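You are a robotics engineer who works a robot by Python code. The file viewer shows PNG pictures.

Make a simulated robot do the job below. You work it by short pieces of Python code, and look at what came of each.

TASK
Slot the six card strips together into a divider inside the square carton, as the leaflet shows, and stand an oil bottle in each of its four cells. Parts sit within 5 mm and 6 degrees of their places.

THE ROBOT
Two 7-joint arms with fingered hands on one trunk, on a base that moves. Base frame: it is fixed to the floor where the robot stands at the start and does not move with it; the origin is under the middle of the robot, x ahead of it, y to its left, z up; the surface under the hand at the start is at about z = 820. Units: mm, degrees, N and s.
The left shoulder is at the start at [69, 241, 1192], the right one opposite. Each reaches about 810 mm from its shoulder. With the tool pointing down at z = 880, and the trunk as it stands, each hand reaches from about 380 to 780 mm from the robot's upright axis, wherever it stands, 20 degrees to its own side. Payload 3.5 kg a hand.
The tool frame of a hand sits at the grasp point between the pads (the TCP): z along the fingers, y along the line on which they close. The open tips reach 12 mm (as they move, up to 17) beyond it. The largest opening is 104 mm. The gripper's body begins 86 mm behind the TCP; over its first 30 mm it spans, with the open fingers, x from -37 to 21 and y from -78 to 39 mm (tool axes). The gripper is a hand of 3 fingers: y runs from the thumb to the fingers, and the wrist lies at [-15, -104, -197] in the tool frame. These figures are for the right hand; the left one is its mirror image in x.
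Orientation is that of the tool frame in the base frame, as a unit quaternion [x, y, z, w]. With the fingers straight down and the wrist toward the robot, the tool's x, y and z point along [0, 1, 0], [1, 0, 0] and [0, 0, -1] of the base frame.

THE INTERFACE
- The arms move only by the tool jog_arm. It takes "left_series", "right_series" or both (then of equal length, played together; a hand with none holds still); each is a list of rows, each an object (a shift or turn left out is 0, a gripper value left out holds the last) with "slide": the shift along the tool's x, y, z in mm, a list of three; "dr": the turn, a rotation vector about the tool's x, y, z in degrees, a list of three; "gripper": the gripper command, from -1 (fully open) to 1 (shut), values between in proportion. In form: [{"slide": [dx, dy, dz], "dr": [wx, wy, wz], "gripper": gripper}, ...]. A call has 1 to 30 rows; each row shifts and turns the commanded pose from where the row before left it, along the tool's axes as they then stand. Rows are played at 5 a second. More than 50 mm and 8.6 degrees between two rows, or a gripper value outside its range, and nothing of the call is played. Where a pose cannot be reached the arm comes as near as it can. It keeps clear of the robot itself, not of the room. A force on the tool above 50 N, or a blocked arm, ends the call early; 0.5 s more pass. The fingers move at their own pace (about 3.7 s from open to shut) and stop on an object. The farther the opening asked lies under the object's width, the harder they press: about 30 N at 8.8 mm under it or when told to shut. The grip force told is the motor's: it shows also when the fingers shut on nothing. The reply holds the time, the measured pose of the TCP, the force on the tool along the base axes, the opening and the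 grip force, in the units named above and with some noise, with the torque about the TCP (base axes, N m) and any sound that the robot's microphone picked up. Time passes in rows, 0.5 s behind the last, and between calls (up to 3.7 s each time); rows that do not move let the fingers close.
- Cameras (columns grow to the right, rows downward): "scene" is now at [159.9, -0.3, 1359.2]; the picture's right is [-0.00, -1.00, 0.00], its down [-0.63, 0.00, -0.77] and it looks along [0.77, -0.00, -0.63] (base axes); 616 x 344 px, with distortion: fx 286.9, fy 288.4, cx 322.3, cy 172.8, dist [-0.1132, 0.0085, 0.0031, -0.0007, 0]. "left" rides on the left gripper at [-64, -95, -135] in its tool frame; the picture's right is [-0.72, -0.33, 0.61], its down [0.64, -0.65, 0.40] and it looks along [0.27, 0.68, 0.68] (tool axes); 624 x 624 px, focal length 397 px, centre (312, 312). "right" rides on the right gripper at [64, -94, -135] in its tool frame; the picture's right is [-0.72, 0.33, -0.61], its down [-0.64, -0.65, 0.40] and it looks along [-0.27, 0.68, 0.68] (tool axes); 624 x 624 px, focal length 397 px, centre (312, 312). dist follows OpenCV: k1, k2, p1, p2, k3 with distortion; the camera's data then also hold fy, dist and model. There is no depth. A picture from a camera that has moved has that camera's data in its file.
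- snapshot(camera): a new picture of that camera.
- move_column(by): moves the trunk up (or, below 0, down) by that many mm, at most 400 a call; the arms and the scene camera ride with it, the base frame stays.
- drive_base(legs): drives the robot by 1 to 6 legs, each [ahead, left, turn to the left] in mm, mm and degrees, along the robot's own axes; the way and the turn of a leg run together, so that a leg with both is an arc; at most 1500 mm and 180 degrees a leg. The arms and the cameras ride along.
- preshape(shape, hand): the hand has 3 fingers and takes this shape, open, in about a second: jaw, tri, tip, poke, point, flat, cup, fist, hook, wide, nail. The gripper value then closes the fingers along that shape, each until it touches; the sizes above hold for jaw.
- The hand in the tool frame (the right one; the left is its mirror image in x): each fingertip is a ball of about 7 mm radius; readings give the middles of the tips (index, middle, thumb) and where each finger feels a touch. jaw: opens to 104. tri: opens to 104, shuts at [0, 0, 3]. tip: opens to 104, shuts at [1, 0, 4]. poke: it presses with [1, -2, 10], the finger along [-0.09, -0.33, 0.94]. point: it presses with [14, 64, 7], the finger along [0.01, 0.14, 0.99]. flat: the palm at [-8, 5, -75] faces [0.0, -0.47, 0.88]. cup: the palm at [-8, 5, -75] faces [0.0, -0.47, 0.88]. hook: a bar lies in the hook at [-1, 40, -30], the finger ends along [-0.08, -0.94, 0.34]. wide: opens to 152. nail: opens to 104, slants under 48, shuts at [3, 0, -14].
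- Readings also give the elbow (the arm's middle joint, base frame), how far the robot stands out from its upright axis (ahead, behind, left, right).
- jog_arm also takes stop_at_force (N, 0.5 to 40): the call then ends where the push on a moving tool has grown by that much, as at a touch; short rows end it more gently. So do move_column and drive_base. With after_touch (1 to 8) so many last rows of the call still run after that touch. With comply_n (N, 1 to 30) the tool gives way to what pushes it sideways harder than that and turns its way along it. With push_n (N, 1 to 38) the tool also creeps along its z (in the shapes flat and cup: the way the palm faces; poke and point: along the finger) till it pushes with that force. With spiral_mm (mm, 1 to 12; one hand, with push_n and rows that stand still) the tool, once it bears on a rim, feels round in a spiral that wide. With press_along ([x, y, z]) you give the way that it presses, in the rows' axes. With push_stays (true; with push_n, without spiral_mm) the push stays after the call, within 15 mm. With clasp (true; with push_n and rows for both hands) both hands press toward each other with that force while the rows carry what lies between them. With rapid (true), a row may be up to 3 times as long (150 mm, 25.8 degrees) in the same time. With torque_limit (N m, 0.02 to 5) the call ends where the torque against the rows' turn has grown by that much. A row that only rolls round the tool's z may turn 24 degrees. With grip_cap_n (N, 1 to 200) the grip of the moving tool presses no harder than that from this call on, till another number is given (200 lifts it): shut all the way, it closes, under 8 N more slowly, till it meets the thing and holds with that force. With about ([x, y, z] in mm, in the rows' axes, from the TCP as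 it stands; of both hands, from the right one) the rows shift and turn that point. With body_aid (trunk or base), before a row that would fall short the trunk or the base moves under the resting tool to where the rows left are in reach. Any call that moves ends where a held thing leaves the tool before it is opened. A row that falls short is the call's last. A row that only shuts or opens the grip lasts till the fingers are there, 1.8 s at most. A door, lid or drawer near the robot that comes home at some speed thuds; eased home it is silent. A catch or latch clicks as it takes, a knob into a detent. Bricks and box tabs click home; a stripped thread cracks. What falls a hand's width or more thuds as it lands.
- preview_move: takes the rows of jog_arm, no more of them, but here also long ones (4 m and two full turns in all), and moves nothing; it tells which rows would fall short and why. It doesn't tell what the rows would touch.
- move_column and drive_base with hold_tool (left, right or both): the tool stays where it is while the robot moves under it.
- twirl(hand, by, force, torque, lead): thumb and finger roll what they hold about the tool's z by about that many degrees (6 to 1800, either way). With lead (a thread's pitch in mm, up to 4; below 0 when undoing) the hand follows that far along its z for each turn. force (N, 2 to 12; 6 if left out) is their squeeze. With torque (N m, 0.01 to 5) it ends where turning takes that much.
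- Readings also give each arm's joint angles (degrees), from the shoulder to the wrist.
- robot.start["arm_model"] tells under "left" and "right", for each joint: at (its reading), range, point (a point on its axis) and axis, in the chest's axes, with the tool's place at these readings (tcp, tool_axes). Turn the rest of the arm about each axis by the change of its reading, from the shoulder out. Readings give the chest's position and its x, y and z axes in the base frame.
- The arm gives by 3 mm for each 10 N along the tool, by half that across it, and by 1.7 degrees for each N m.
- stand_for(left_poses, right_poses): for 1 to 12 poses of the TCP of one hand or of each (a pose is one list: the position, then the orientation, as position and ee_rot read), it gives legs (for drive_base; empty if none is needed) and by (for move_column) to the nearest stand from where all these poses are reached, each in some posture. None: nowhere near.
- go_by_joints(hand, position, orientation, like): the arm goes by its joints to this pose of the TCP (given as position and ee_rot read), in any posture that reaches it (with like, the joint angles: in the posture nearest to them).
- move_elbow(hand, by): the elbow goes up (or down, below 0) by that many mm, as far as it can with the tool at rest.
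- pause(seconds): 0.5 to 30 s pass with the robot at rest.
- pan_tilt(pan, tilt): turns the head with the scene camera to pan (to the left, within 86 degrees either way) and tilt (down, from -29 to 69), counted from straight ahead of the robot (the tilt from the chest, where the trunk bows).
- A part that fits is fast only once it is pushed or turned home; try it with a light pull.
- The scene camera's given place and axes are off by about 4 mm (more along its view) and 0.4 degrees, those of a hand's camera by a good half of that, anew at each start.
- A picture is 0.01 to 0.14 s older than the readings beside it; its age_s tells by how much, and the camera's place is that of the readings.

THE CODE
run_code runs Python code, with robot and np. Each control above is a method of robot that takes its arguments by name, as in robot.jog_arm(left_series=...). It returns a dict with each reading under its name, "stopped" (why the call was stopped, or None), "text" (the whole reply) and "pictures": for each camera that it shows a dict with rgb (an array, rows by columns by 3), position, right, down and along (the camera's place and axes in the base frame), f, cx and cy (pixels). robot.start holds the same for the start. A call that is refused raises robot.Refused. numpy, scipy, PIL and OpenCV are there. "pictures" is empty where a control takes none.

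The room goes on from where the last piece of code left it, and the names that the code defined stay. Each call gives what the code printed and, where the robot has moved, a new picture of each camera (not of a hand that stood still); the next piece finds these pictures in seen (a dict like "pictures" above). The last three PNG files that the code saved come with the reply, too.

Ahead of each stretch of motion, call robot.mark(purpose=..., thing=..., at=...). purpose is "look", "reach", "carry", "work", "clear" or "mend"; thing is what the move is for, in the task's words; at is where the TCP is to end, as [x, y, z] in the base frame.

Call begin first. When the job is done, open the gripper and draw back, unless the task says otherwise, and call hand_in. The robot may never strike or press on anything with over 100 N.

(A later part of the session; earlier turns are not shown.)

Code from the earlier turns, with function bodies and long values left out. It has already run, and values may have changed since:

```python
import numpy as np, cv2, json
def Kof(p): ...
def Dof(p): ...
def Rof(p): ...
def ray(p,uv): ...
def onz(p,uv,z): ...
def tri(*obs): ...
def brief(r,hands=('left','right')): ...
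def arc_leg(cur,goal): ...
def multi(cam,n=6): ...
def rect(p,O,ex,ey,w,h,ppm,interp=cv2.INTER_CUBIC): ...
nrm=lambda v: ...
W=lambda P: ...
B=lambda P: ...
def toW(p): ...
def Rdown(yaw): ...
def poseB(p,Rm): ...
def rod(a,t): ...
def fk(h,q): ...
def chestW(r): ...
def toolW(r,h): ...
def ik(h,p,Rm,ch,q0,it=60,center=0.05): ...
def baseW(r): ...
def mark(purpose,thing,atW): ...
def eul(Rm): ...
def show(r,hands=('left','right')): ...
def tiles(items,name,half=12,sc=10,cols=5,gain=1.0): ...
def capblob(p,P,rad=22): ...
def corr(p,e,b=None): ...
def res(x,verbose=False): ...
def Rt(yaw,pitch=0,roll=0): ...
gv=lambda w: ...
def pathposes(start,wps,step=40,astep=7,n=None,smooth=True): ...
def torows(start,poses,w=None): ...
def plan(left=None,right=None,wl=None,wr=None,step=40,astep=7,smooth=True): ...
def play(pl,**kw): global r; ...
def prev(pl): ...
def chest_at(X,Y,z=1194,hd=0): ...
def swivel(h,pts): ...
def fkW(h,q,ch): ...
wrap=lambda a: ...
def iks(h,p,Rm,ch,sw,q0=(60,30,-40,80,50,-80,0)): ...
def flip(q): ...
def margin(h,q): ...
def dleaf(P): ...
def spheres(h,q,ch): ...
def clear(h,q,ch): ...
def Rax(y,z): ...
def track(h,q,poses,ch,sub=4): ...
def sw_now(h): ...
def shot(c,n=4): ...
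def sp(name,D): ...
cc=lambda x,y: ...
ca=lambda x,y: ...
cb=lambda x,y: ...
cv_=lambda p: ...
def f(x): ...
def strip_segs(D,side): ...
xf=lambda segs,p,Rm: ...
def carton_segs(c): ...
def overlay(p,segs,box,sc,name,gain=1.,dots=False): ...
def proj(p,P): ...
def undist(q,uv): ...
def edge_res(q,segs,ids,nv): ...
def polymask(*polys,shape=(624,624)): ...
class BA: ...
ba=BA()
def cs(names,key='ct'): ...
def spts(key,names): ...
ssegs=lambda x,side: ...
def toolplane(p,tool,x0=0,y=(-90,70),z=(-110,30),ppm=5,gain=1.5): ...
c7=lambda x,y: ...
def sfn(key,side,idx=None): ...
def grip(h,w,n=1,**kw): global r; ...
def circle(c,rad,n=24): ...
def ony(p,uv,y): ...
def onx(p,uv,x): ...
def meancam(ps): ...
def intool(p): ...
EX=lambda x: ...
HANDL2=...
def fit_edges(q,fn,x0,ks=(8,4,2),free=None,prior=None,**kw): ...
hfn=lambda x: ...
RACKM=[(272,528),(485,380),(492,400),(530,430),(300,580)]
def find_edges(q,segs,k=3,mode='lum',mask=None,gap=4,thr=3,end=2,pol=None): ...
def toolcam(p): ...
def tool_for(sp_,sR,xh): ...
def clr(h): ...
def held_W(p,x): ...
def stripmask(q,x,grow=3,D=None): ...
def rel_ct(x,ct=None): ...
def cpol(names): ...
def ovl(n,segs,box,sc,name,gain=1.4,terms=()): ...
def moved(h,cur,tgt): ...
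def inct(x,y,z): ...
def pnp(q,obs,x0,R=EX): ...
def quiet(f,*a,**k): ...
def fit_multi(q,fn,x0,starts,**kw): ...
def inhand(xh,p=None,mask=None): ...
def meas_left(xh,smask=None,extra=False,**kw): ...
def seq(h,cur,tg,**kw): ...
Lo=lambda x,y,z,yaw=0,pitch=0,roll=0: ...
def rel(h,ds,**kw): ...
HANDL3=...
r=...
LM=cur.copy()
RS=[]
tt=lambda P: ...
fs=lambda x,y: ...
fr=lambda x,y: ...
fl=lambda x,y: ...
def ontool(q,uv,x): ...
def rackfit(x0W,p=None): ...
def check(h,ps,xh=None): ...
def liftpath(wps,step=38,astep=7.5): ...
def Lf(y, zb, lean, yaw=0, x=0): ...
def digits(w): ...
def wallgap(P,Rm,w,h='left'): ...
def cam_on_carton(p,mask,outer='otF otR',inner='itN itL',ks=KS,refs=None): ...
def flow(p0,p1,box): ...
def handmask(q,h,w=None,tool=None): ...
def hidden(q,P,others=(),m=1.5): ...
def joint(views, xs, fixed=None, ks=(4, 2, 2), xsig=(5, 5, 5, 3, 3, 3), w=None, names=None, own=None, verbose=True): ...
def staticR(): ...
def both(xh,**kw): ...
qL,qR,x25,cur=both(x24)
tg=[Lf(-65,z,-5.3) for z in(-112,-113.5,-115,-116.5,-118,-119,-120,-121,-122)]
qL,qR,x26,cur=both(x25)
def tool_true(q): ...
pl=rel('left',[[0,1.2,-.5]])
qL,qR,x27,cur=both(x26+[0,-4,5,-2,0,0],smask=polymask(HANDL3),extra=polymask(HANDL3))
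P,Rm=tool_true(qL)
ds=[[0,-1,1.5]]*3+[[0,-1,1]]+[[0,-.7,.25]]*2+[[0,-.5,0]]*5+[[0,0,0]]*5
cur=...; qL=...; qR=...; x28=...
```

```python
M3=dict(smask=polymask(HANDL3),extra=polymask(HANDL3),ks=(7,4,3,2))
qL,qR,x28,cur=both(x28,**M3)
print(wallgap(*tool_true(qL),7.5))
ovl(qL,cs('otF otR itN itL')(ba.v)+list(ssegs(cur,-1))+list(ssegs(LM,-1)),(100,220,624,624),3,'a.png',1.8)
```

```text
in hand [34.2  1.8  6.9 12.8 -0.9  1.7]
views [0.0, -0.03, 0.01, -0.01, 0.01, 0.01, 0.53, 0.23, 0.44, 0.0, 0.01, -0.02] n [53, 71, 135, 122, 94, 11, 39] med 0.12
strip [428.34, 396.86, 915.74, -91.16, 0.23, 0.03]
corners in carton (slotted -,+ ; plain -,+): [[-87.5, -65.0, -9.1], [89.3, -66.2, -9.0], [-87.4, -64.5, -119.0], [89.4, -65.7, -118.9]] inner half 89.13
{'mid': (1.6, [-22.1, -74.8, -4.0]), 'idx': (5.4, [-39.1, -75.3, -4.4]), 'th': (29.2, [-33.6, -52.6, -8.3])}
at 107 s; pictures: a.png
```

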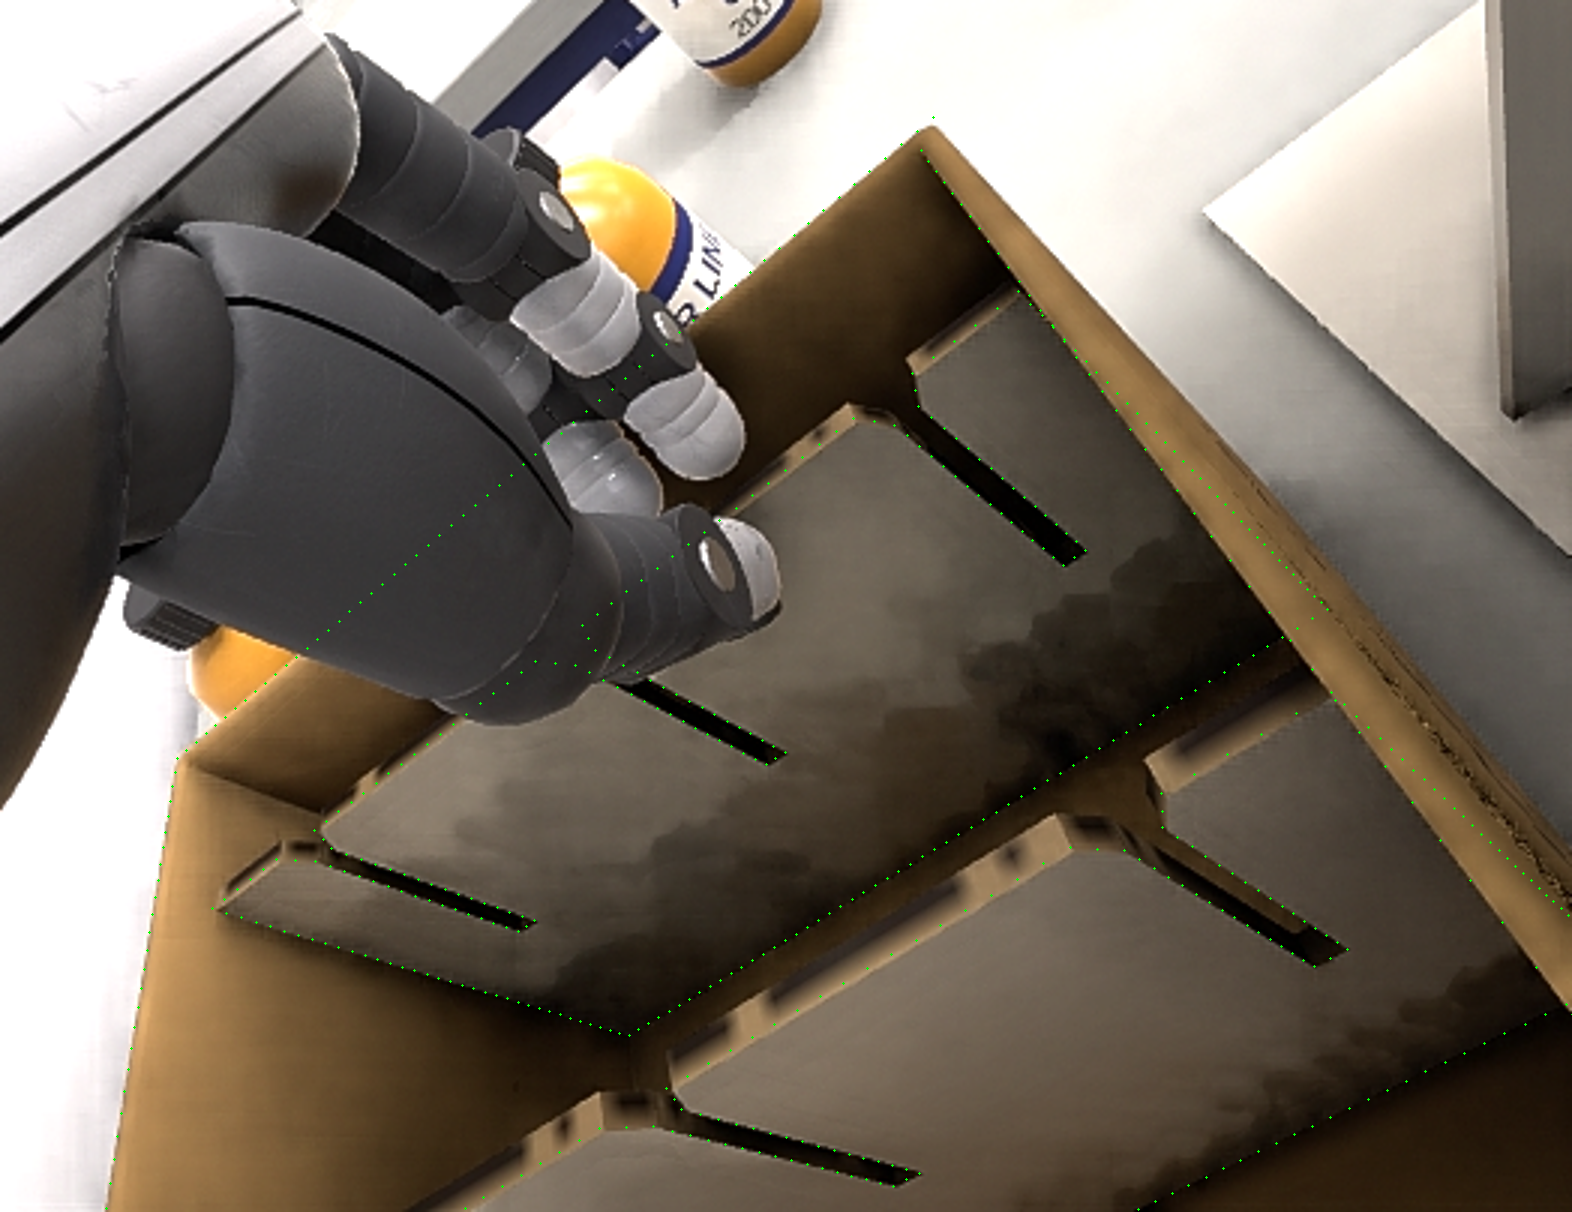

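```python
LR=cur.copy();REFS=[LM,LR]
p,Rm=toolW(r,'left')
mark("clear","second card strip",p+[0,0,60])
play(rel('left',[[0,.6,2],[0,.6,5],[0,1,12],[0,4,20],[0,10,25]]))
mark("reach","third card strip",[208,926.5,920])
g2=np.array([208,926.5,945]);Rg=Rt(-.4,-4)
play(plan(left=[([392,480,1050],Rt(-90,-8)),([392,580,1075],Rt(-88,-5)),([385,760,1080],Rt(-75,-4)),([310,880,1050],Rt(-35,-4)),(g2+[0,0,45],Rg),(g2,Rg)],step=45,astep=8,wl=14));clr('left')
sw_=rackfit(RS[1]+[-2,-.8,0,0,0,0]);print(sw_)
```

```text
t 108.6 stopped None base [-190.7  421.4    0.6] chest [-141.2  420.9 1192.2] bow 7.9
  left [391.4 415.4 985. ] ypr [-89.8 -12.4   0.3] F [ 0.2  0.7 -0.4] T [27.5  6.6 30. ] w 7.0 gf 0.1 q [97.1, 15.8, -96.3, 56.5, 136.8, -55.9, -65.7] elb [ 176.1  716.8 1181.3]
   left joints allow a turn about the tool's z of [20.0, -50.0]
t 113.0 stopped None base [-190.7  421.4    0.6] chest [-141.4  421.1 1192.4] bow 7.9
  left [208.9 926.5 945.2] ypr [-0.5 -4.1 -0.1] F [-0.2 -0.5  0.2] T [-20.3  24.2  20. ] w 12.6 gf 0.0 q [113.3, 108.2, -112.4, 115.6, 75.1, -44.5, 11.1] elb [-189.5  953.3 1162.5]
   left joints allow a turn about the tool's z of [180.0, -150.0]
left swivel 90.6 {'upper': 343, 'fore': 238, 'wrist': 231, 'hand': 168, 'cam': 177, 'fing': 181}
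fit [33.91, -1.78, 21.74, 4.03, 0.06, 0.08] n 163 med 0.05
[209.  960.4 923.3  -0.6  -0.1  -0. ]
at 113 s; pictures: scene, left
```

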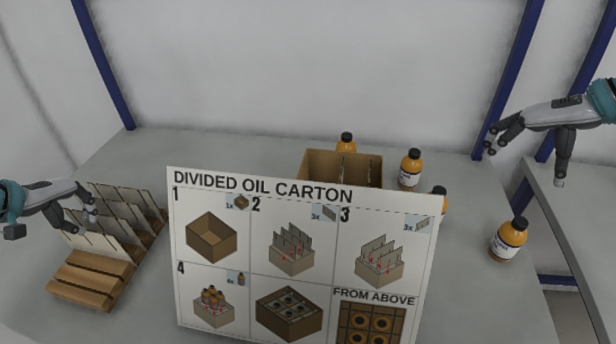

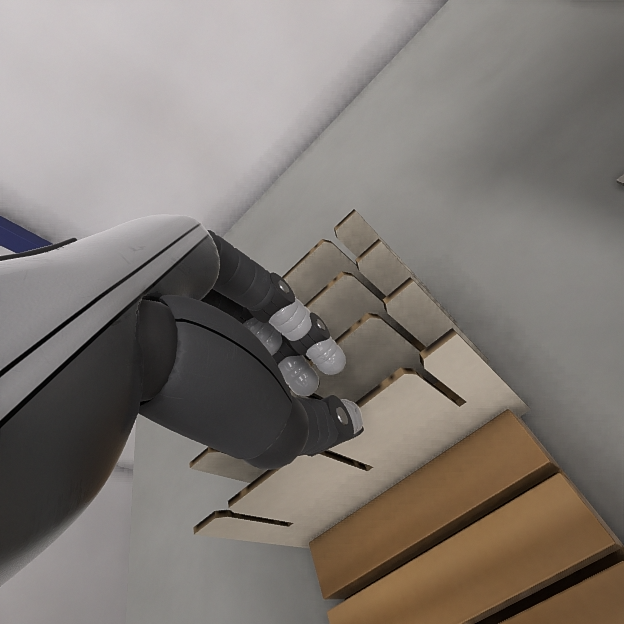

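```python
tp,tR=tool_for(sw_[:3],Rt(sw_[3]),np.array([34,.3,-4,4,0,0]))
play(plan(left=[(tp+[0,0,16],tR),(tp,tR)],step=8))
grip('left',0,n=2)
x30=inhand([34,.3,-4,4,0,0],None,polymask(HANDL2,RACKM))
xe=x30+[0,.3,0,2,-.8,.8]
for lean in(3,4,5):
    t_=Lf(64.6,-119,lean);P,Rm=tool_for(t_[:3],Rt(*t_[3:]),xe);print(lean,wallgap(P,Rm,8))
t_=Lf(60,8,4,9);tp,tR=tool_for(t_[:3],Rt(*t_[3:]),xe)
ps=liftpath([([310,865,1075],Rt(-42,-3)),([385,780,1080],Rt(-75,-3)),([396,690,1070],tR),(tp+[0,25,12],tR),(tp,tR)])
pl={'left_series':torows(toolW(r,'left'),ps)};print(len(ps))
if check('left',ps,x30)>35 and len(r.get('left_touch',[]))==3:
    mark("carry","third card strip",[394,519,912]);play(pl);clr('left');print(r['left_fingertips'])
    KS=(7,4,3,2);qL,qR,x31,cur=both(xe,ks=KS)
    ovl(qL,cs('otF otR itN itL')(ba.v)+list(ssegs(cur,-1))+list(ssegs(LM,-1)),(130,250,624,624),3,'a.png',1.4)
```

```text
t 114.4 stopped None base [-190.7  421.4    0.6] chest [-141.5  421.1 1192.4] bow 7.9
  left [209.7 926.5 919.5] ypr [-0.5 -4.2  0. ] F [-0.3 -0.5  0.5] T [ -6.6  27.5 -10. ] w 12.6 gf 0.1 q [111.3, 107.1, -116.0, 114.5, 72.4, -39.2, 12.9] elb [-184.3  955.3 1164. ]
   left joints allow a turn about the tool's z of [180.0, -150.0]
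t 115.8 stopped None base [-190.7  421.4    0.6] chest [-141.4  421.1 1192.4] bow 7.9
  left [209.8 926.7 919.6] ypr [-0.5 -4.1 -0.2] F [-0.6  0.3 -0.2] T [  3.3 -13.8  10. ] w 0.0 gf 30.1 q [111.3, 107.1, -116.0, 114.5, 72.3, -39.2, 12.9] elb [-184.3  955.3 1164. ]
   left_mean force [-0.2, -0.02, 0.17]
   left_touch [[-6.4, 1.6, 4.8], [11.5, 1.7, 3.2], [0.6, -1.8, 2.1]]
   right_mean force [0.32, 0.0, -0.03]
   left joints allow a turn about the tool's z of [180.0, -150.0]
  tips [[-6.2, 5.7, 3.5], [11.6, 7.0, 4.2], [-0.4, -5.9, 2.9]]
fit [34.72, 1.68, -3.47, 5.0, 0.05, 0.61] inliers 196
3 {'mid': (33.7, [-23.4, 48.2, -15.8]), 'idx': (34.1, [-40.4, 47.7, -16.3]), 'th': (1.2, [-35.0, 71.3, -17.0])}
4 {'mid': (35.5, [-23.4, 46.4, -16.1]), 'idx': (35.9, [-40.4, 45.9, -16.6]), 'th': (3.2, [-35.0, 69.5, -16.9])}
5 {'mid': (37.3, [-23.4, 44.6, -16.4]), 'idx': (37.7, [-40.4, 44.1, -16.9]), 'th': (5.3, [-35.0, 67.7, -16.8])}
26
leaflet clearance [146, 145, 145, 144, 144, 144, 139, 131, 122, 115, 109, 103, 97, 89, 81, 76, 75, 75, 74, 78, 79, 80, 81, 82, 83, 86] joint margin [29, 29, 28, 27, 27, 27, 26, 28, 32, 38, 43, 48, 47, 44, 39, 36, 33, 30, 32, 32, 32, 33, 34, 35, 35, 36] end swivel 97
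t 121.5 stopped None base [-190.7  421.4    0.6] chest [-141.2  421.1 1191.9] bow 7.9
  left [ 393.8  508.1 1036.4] ypr [-80.3  -2.9   0.3] F [-0.1  0.3 -0.4] T [  8.5  -5.2 -10. ] w 0.0 gf 30.5 q [107.3, 27.4, -99.7, 67.4, 128.9, -59.8, -50.1] elb [ 151.9  775.6 1229.7]
   left_touch [[-5.8, 1.4, 3.7], [11.2, 3.8, 3.1], [0.0, -1.2, 3.2]]
   left joints allow a turn about the tool's z of [30.0, -180.0]
left swivel 99.0 {'upper': 151, 'fore': 118, 'wrist': 162, 'hand': 110, 'cam': 92, 'fing': 109}
[[-6.2, 5.7, 3.5], [11.6, 7.0, 4.2], [-0.4, -5.9, 2.9]]
in hand [34.7  2.1 -3.5  5.6 -0.6  1.7]
views [0.02, -0.36, -0.13, -0.06, -0.01, 0.05, 0.51, 0.06, 2.08, -0.0, -0.02, -0.0] n [33, 110, 203, 2, 29, 87, 123, 63, 21] med 0.14
strip [430.25, 512.93, 1039.22, -81.98, 3.08, -0.14]
corners in carton (slotted -,+ ; plain -,+): [[-86.1, 37.0, 114.7], [88.6, 64.0, 114.3], [-87.3, 42.8, 4.9], [87.4, 69.8, 4.5]] inner half 89.13
at 122 s; pictures: scene, left, a.png
```

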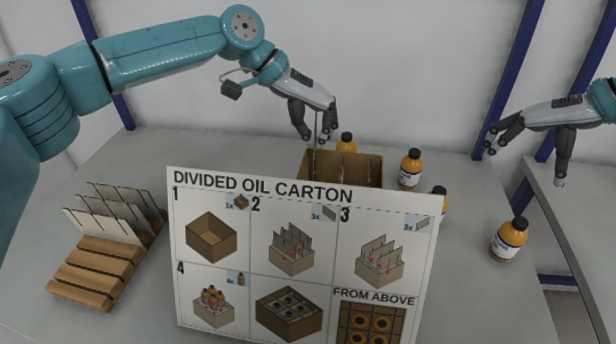

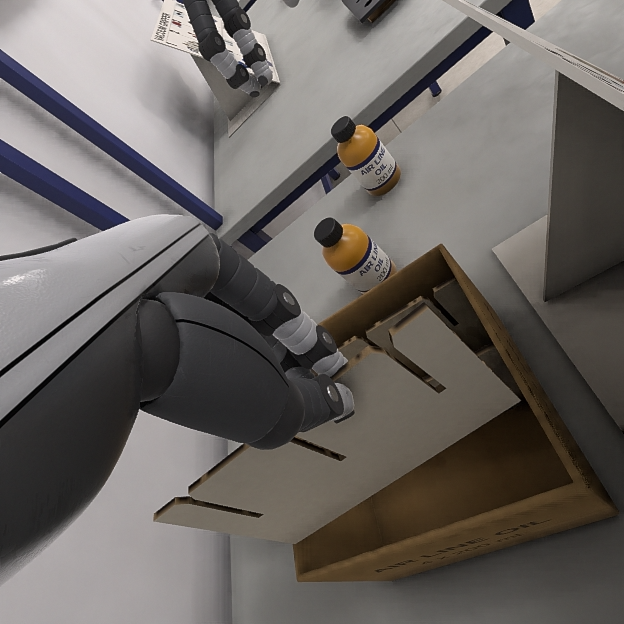

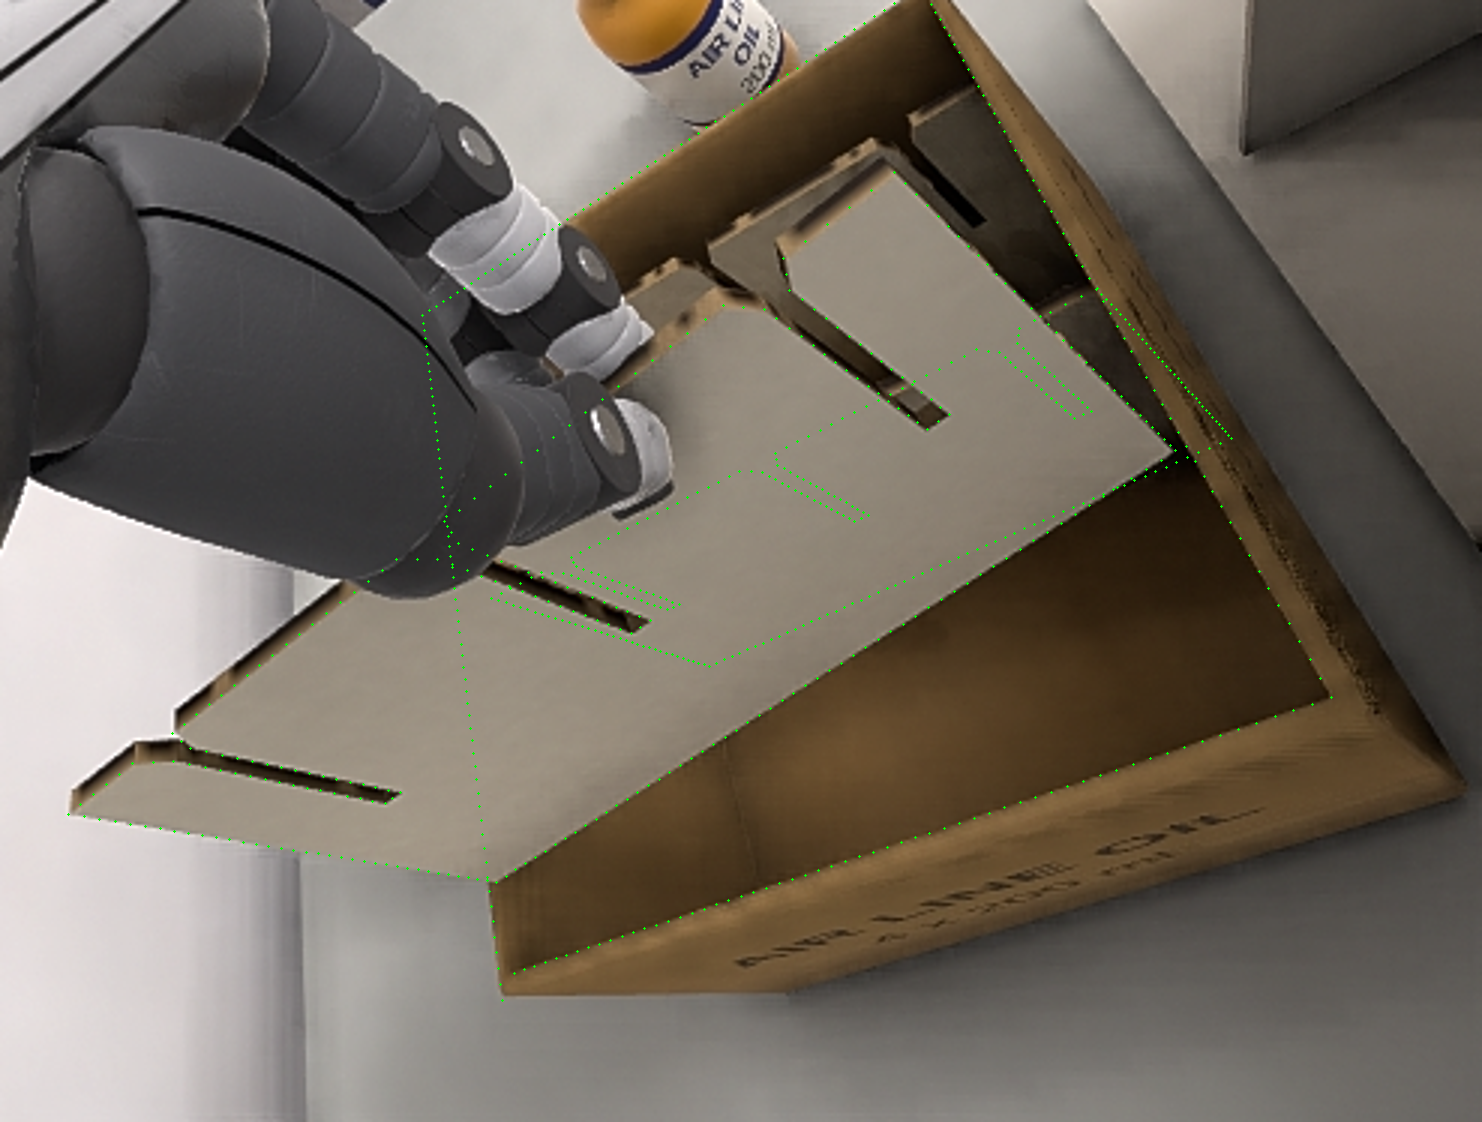

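```python
t_=Lf(64.6,-119,4);print(clear('left',track('left',r['left_joint angles'],pathposes(toolW(r,'left'),[moved('left',cur,t_)]),chestW(r))[-1],chestW(r)))
tg=[Lf(57,2,3.2,9),Lf(57.5,-2,3.3,9),Lf(58,-10,3.5,9),Lf(61,-20,3.7,7),Lf(63,-30,4,4),Lf(64,-40,4,3)]
play(seq('left',cur,tg),stop_at_force=2.0);clr('left')
qL,qR,x32,cur=both(x31,ks=KS)
```

```text
{'upper': 91, 'fore': 26, 'wrist': 103, 'hand': 102, 'cam': 43, 'fing': 129}
t 123.9 stopped None base [-190.7  421.4    0.6] chest [-141.3  421.1 1191.9] bow 7.9
  left [393.9 519.4 991.9] ypr [-85.9  -1.8   0.4] F [-0.2  0.7  0. ] T [  5.2   8.5 -20. ] w 0.0 gf 29.3 q [101.4, 26.6, -97.8, 63.3, 128.2, -62.3, -59.5] elb [ 160.3  769.4 1203.3]
   left_touch [[-5.6, 2.3, 3.3], [13.1, 2.0, 3.4], [0.2, -2.5, 3.2]]
   left joints allow a turn about the tool's z of [30.0, -40.0]
left swivel 97.0 {'upper': 126, 'fore': 84, 'wrist': 140, 'hand': 101, 'cam': 63, 'fing': 111}
in hand [34.6  0.  -4.   4.8  0.3 -1.4]
views [-0.29, -0.27, -0.17, -0.06, 0.05, -0.01, 0.56, 0.13, 1.53, -0.01, -0.01, -0.01] n [29, 113, 197, 2, 37, 88, 100, 63, 21] med 0.14
strip [430.1, 522.17, 995.66, -84.44, 3.09, 0.86]
corners in carton (slotted -,+ ; plain -,+): [[-86.9, 50.1, 69.6], [88.8, 69.4, 72.2], [-85.9, 56.1, -40.1], [89.8, 75.5, -37.5]] inner half 89.13
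at 124 s; pictures: scene, left
```

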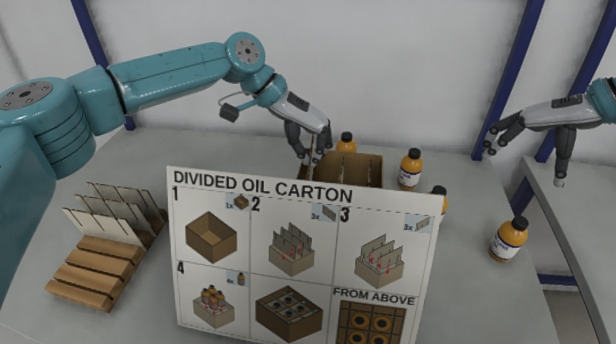

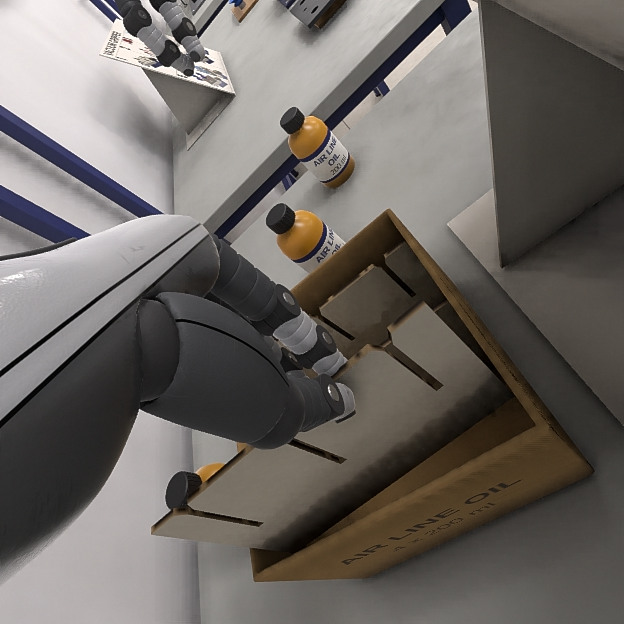

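```python
tg=[Lf(65.5,-42,3.5,5,.7),Lf(65,-47,3.8,3),Lf(64.8,-52,4,1)]+[Lf(64.6,z,4) for z in np.linspace(-57,-112,12)]+[Lf(64.6,-112,4)]
play(seq('left',cur,tg),stop_at_force=2.5);clr('left')
qL,qR,x33,cur=both(x32,ks=KS)
ovl(qL,cs('otF otR itN itL')(ba.v)+list(ssegs(cur,-1))+list(ssegs(LM,-1)),(80,120,624,624),2.6,'a.png',1.6)
```

```text
t 127.4 stopped None base [-190.7  421.4    0.6] chest [-141.2  421.1 1191.5] bow 8.0
  left [392.4 521.2 919.5] ypr [-92.1  -1.2  -0.4] F [ 1.1 -1.   0.2] T [  3.3 -13.8  10. ] w 0.0 gf 29.6 q [93.3, 22.1, -97.8, 54.2, 128.9, -64.1, -72.0] elb [ 162.5  748.9 1160.6]
   left_touch [[-6.8, 2.0, 4.7], [9.2, 2.1, 2.8], [-0.8, -2.2, 2.7]]
   left joints allow a turn about the tool's z of [20.0, -40.0]
left swivel 96.7 {'upper': 86, 'fore': 30, 'wrist': 114, 'hand': 108, 'cam': 50, 'fing': 130}
in hand [33.4  1.3 -5.2  6.3 -1.3  2.2]
views [-0.2, -0.23, 0.01, -0.05, 0.05, -0.02, 1.19, 0.21, 0.85, -0.04, -0.0, 0.0] n [38, 125, 91, 45, 32, 106, 49, 67, 19] med 0.14
strip [428.89, 518.94, 923.62, -94.16, 3.97, -1.06]
corners in carton (slotted -,+ ; plain -,+): [[-88.4, 61.6, 0.5], [88.0, 51.4, -2.7], [-90.0, 69.3, -109.1], [86.5, 59.1, -112.4]] inner half 89.13
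at 127 s; pictures: scene, left, a.png
```

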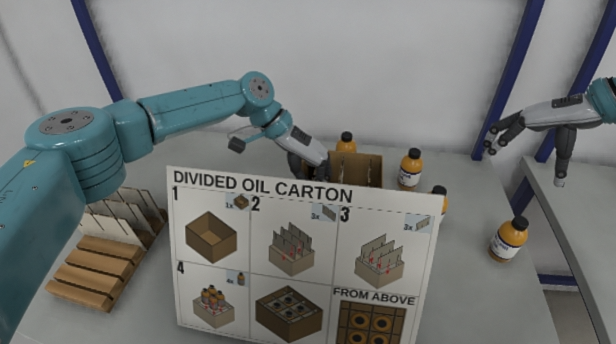

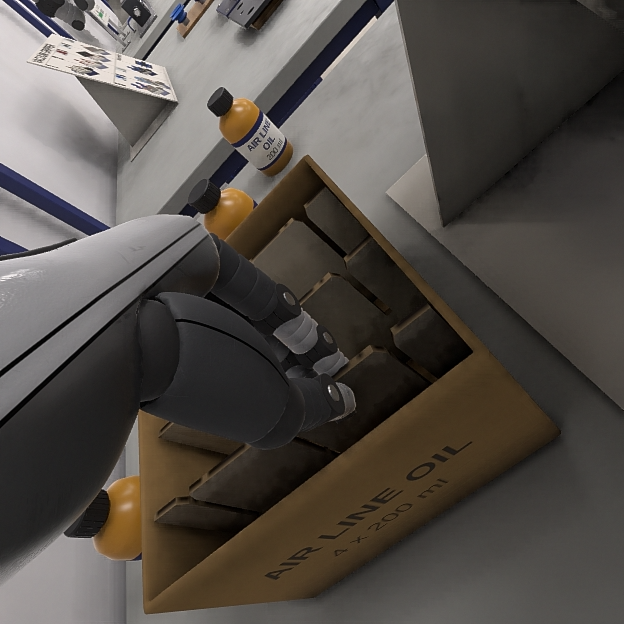

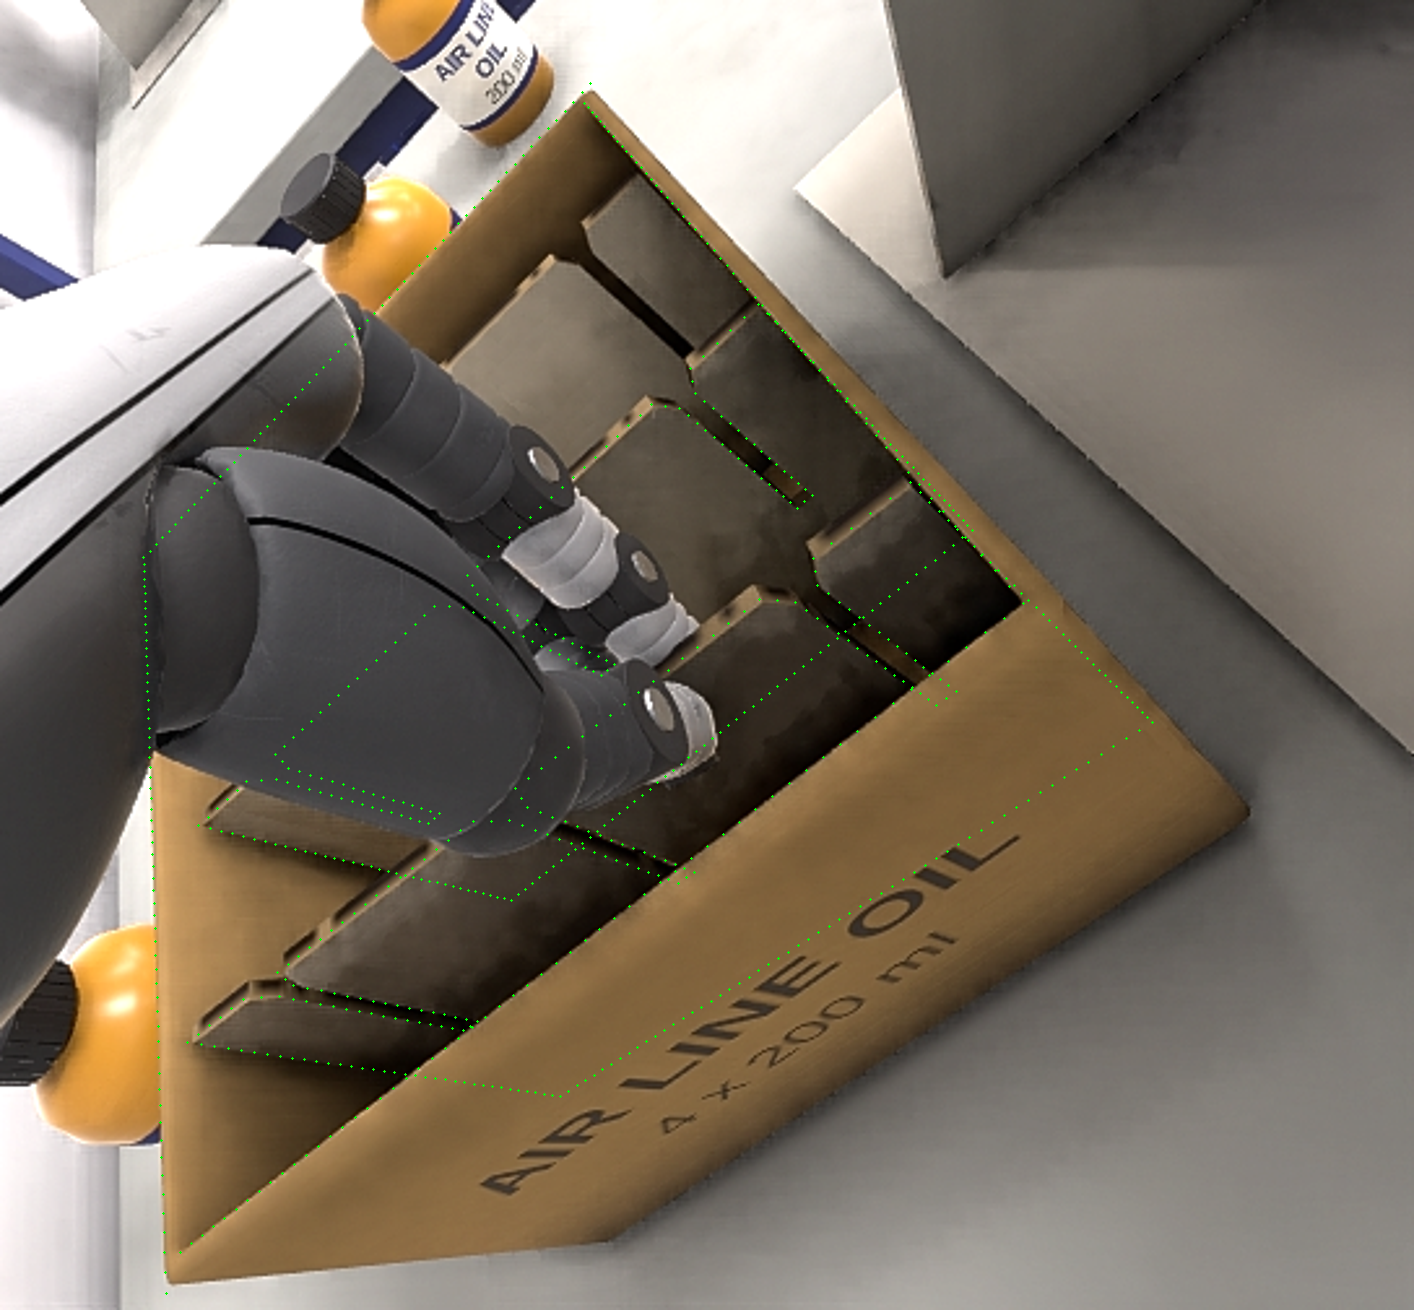

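```python
tg=[Lf(64.5,-112,4,-1.5,-.7),Lf(64.7,-113.5,4),Lf(64.7,-115,4),Lf(64.7,-116.5,4)]
play(seq('left',cur,tg))
qL,qR,x34,cur=both(x33,ks=KS)
if abs(cur[3]+90.8)<1.2:
    tg=[Lf(64.7,z,4) for z in(-117,-118,-119,-120,-121,-122)]
    play(seq('left',cur,tg),stop_at_force=2.5);clr('left')
    qL,qR,x34,cur=both(x34,ks=KS);print(wallgap(*tool_true(qL),8))
```

```text
t 128.4 stopped None base [-190.7  421.4    0.6] chest [-141.2  421.1 1191.5] bow 8.0
  left [391.9 519.6 912.7] ypr [-89.   -0.8   1. ] F [-0.1 -0.   0.4] T [30.8 -7.2 10. ] w 0.0 gf 30.1 q [93.3, 24.1, -98.8, 59.0, 126.8, -59.0, -67.7] elb [ 163.   760.1 1163.4]
   left_touch [[-5.9, 1.8, 4.0], [9.5, 2.2, 3.1], [-0.4, -1.7, 2.9]]
   left joints allow a turn about the tool's z of [20.0, -40.0]
in hand [33.5  0.7 -5.3  5.4 -1.2  1.2]
views [-0.27, -0.43, 0.01, -0.1, 0.07, -0.04, 1.18, 0.18, 0.89, -0.05, -0.0, 0.01] n [35, 126, 79, 40, 33, 108, 39, 67, 19] med 0.12
strip [428.59, 519.24, 917.79, -90.03, 4.79, 0.1]
corners in carton (slotted -,+ ; plain -,+): [[-88.9, 55.7, -7.1], [87.9, 57.9, -6.8], [-88.8, 64.8, -116.6], [88.0, 67.1, -116.3]] inner half 89.13
t 130.0 stopped stopped in row 5 (left hand): the force on the tool changed by as much as was asked; the commanded pose now lies on the row's line, as far along as the tool got base [-190.7  421.4    0.6] chest [-141.3  421.1 1191.5] bow 8.0
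  left [393.5 519.9 911.4] ypr [-89.8  -1.6   0.6] F [-0.4 -0.2  1. ] T [-36.   -1.3   0. ] w 0.0 gf 30.2 q [92.5, 23.9, -97.8, 57.6, 127.4, -60.0, -69.6] elb [ 164.6  759.7 1160. ]
   left_touch [[-6.5, 1.8, 4.3], [8.9, 1.1, 3.0], [-1.2, -2.4, 2.7]]
   left joints allow a turn about the tool's z of [20.0, -40.0]
   stopped in row 5 (left hand) the force on the tool changed by as much as was asked; the commanded pose now lies on the row's line, as far along as the tool got
left swivel 96.6 {'upper': 88, 'fore': 23, 'wrist': 104, 'hand': 104, 'cam': 45, 'fing': 131}
in hand [34.   1.8 -3.5  4.7 -0.4  0.3]
views [-0.08, -0.32, 0.13, -0.08, 0.02, -0.02, 1.23, 0.2, 0.74, -0.05, -0.0, 0.01] n [32, 122, 77, 40, 38, 107, 38, 66, 20] med 0.11
strip [429.45, 519.91, 916.66, -90.7, 3.08, -0.23]
corners in carton (slotted -,+ ; plain -,+): [[-88.1, 57.3, -7.7], [88.7, 57.6, -8.4], [-88.5, 63.2, -117.5], [88.3, 63.5, -118.2]] inner half 89.13
{'mid': (35.8, [-21.9, 46.0, -16.8]), 'idx': (36.1, [-38.9, 45.7, -17.3]), 'th': (4.0, [-33.3, 69.3, -17.0])}
at 130 s; pictures: scene, left
```

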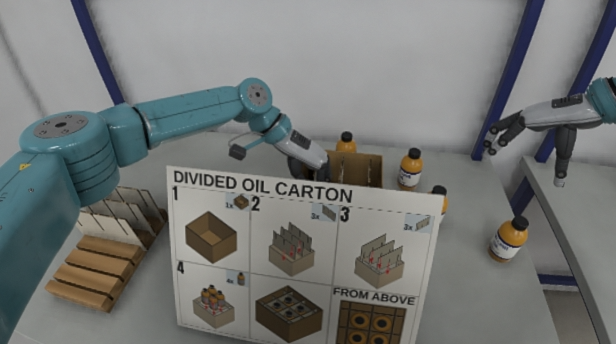

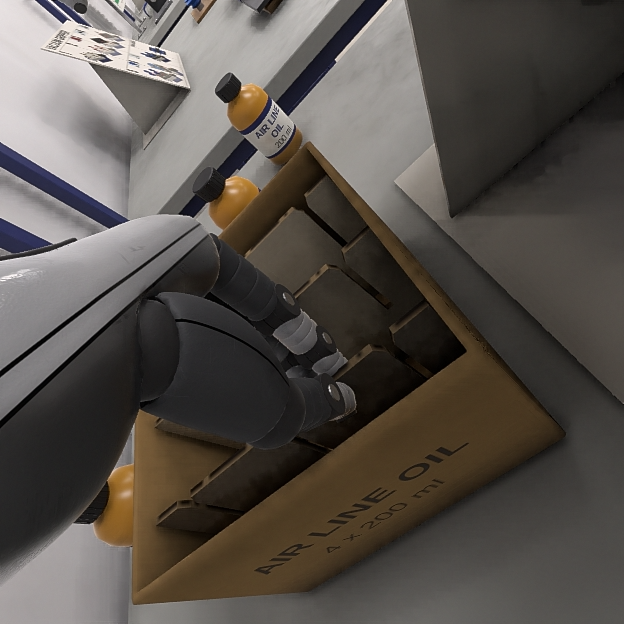

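```python
x=cur.copy();x[2]=915.7;x[5]=.05
(qL,qR),(x,)=joint([(qL,1),(qR,.5)],[x],xsig=(3,3,.1,2,2,.02),ks=(3,2,2,2))
ovl(qL,cs('otF otR itN itL')(ba.v)+list(ssegs(x,-1)),(130,280,500,600),4,'a.png',2.5)
ovl(qR,list(ssegs(x,1))+list(ssegs(LM,1))[1:-2],(170,60,350,240),7,'b.png',1.8)
```

```text
views [-0.02, -0.02, -0.01, -0.01, 0.01, 0.0, 0.3, -0.2, 0.36, -0.03, -0.05, 0.02] n [32, 122, 76, 40, 38, 107, 40, 66, 20] med 0.11
strip [429.53, 519.45, 916.02, -90.47, 3.33, 0.05]
corners in carton (slotted -,+ ; plain -,+): [[-88.0, 56.5, -8.8], [88.8, 57.5, -8.7], [-87.9, 62.9, -118.5], [88.9, 63.9, -118.4]] inner half 89.13
at 130 s; pictures: a.png, b.png
```

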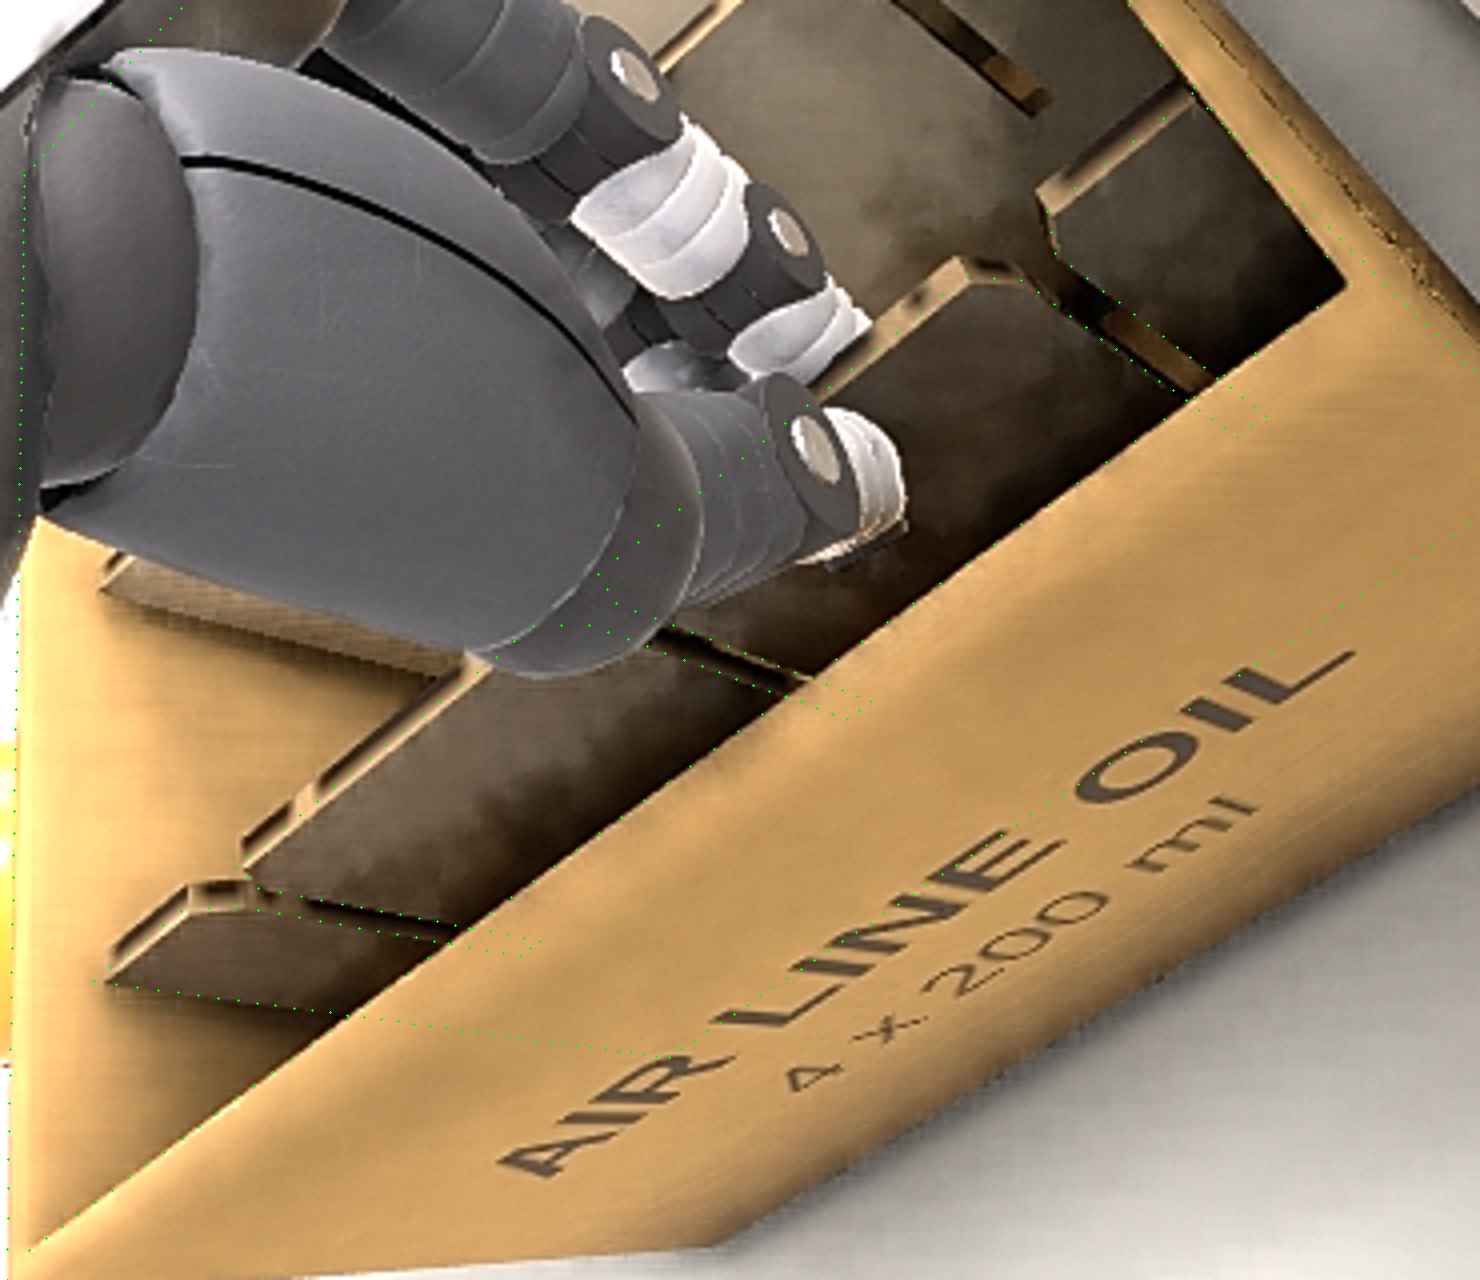

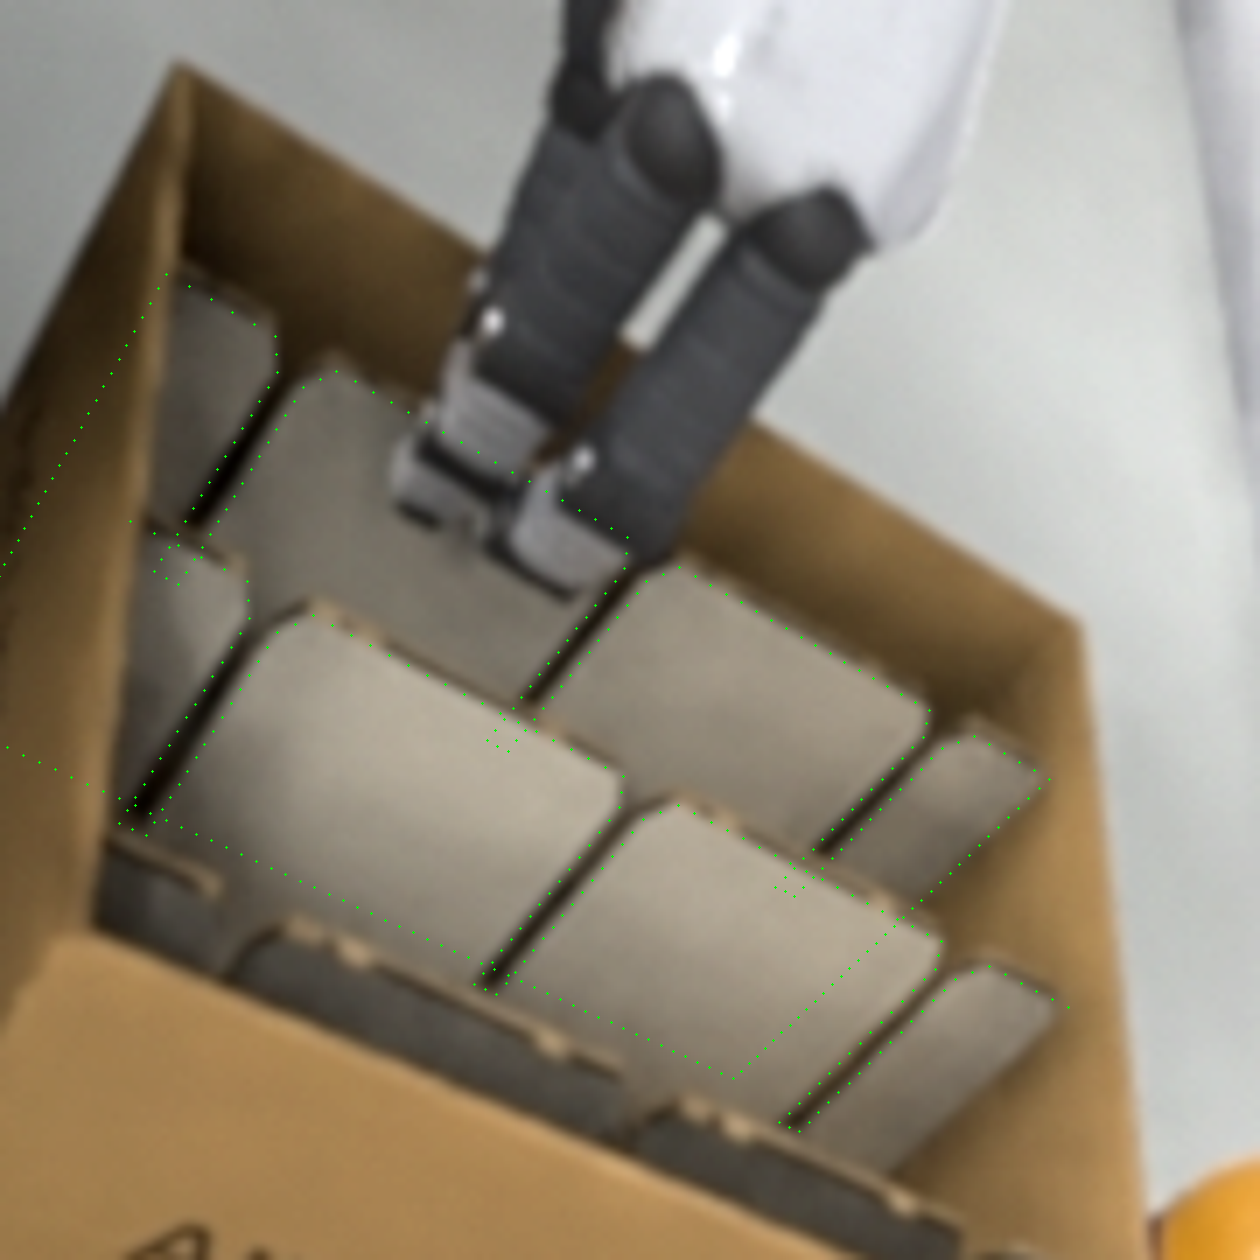

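```python
P,Rm=tool_true(qL)
for d,a in(([0,0,5],8),([0,7,6],8),([0,7,7],10),([0,8,8],10)):print(d,a,wallgap(P+d,Rm@EX([a,0,0]),8))
p,Rm0=toolW(r,'left')
mark("work","third card strip: tip it upright",p+[0,7,7])
pl={'left_series':[{'gripper':gv(8)},{}]+torows((p,Rm0),[(p+np.array([0,1.5,6.5])*k/4,Rm0@EX([10*k/4,0,0])) for k in(1,2,3,4)])}
play(pl);clr('left');print(r['left_fingertips'])
def look(xs,starts=((0,0),),ks=(5,3,2,2),**kw):
    p=shot('left');qR=staticR();m=polymask(HANDL3);q=quiet(cam_on_carton,p,m,ks=(7,4,3,2),refs=[])
    return joint([(q,1),(qR,.4)],xs,xsig=(2,5,.1,2,3,.02),ks=ks,w=8,**kw)
def leaned(x,foot,a):
    y=Lf(foot,-119,a,x[3]+90-ba.v['ct'][2]);y[2]=915.7;y[5]=.05;return y
(qL,qR),(cur,)=look([leaned(x,63.8,3.8)],ks=(7,4,3,2))
print(wallgap(*tool_true(qL),8))
ovl(qL,cs('otF otR itN itL')(ba.v)+list(ssegs(cur,-1)),(80,230,500,600),3.5,'a.png',2.2)
```

```text
[0, 0, 5] 8 {'mid': (35.2, [-21.9, 46.6, -13.4]), 'idx': (35.5, [-38.9, 46.4, -13.9]), 'th': (8.7, [-33.4, 69.6, -10.3])}
[0, 7, 6] 8 {'mid': (28.2, [-22.0, 53.6, -12.4]), 'idx': (28.5, [-39.0, 53.4, -12.9]), 'th': (2.2, [-33.5, 76.6, -9.3])}
[0, 7, 7] 10 {'mid': (28.0, [-22.0, 53.8, -11.8]), 'idx': (28.3, [-39.0, 53.6, -12.3]), 'th': (2.9, [-33.5, 76.7, -7.9])}
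[0, 8, 8] 10 {'mid': (27.0, [-22.0, 54.8, -10.8]), 'idx': (27.3, [-39.0, 54.6, -11.3]), 'th': (2.2, [-33.5, 77.7, -6.9])}
t 132.4 stopped None base [-190.7  421.4    0.6] chest [-141.2  420.8 1191.5] bow 8.0
  left [394.7 521.  917.9] ypr [-89.7   8.2   0.8] F [ 0.6 -0.9 -0.1] T [ 13.8   3.3 -30. ] w 6.4 gf 0.0 q [97.2, 20.0, -102.6, 57.9, 121.4, -62.1, -61.6] elb [ 169.4  739.  1179.7]
   left joints allow a turn about the tool's z of [20.0, -40.0]
left swivel 101.1 {'upper': 95, 'fore': 45, 'wrist': 110, 'hand': 104, 'cam': 43, 'fing': 125}
[[-6.0, 10.8, 4.2], [10.5, 10.7, 3.9], [0.1, -11.3, 1.8]]
views [0.03, -0.08, 0.02, -0.03, -0.0, 0.01, 1.28, 0.11, 0.43, -0.1, -0.01, 0.03] n [48, 138, 85, 35, 37, 106, 29, 66, 19] med 0.15
strip [431.04, 522.04, 915.72, -89.24, 0.77, 0.05]
corners in carton (slotted -,+ ; plain -,+): [[-86.5, 57.3, -9.1], [90.3, 62.0, -9.0], [-86.4, 58.7, -119.0], [90.3, 63.5, -118.9]] inner half 89.13
{'mid': (33.4, [-21.6, 48.4, -11.5]), 'idx': (33.7, [-38.6, 48.2, -12.1]), 'th': (8.2, [-33.0, 71.3, -7.7])}
at 132 s; pictures: scene, left, a.png
```

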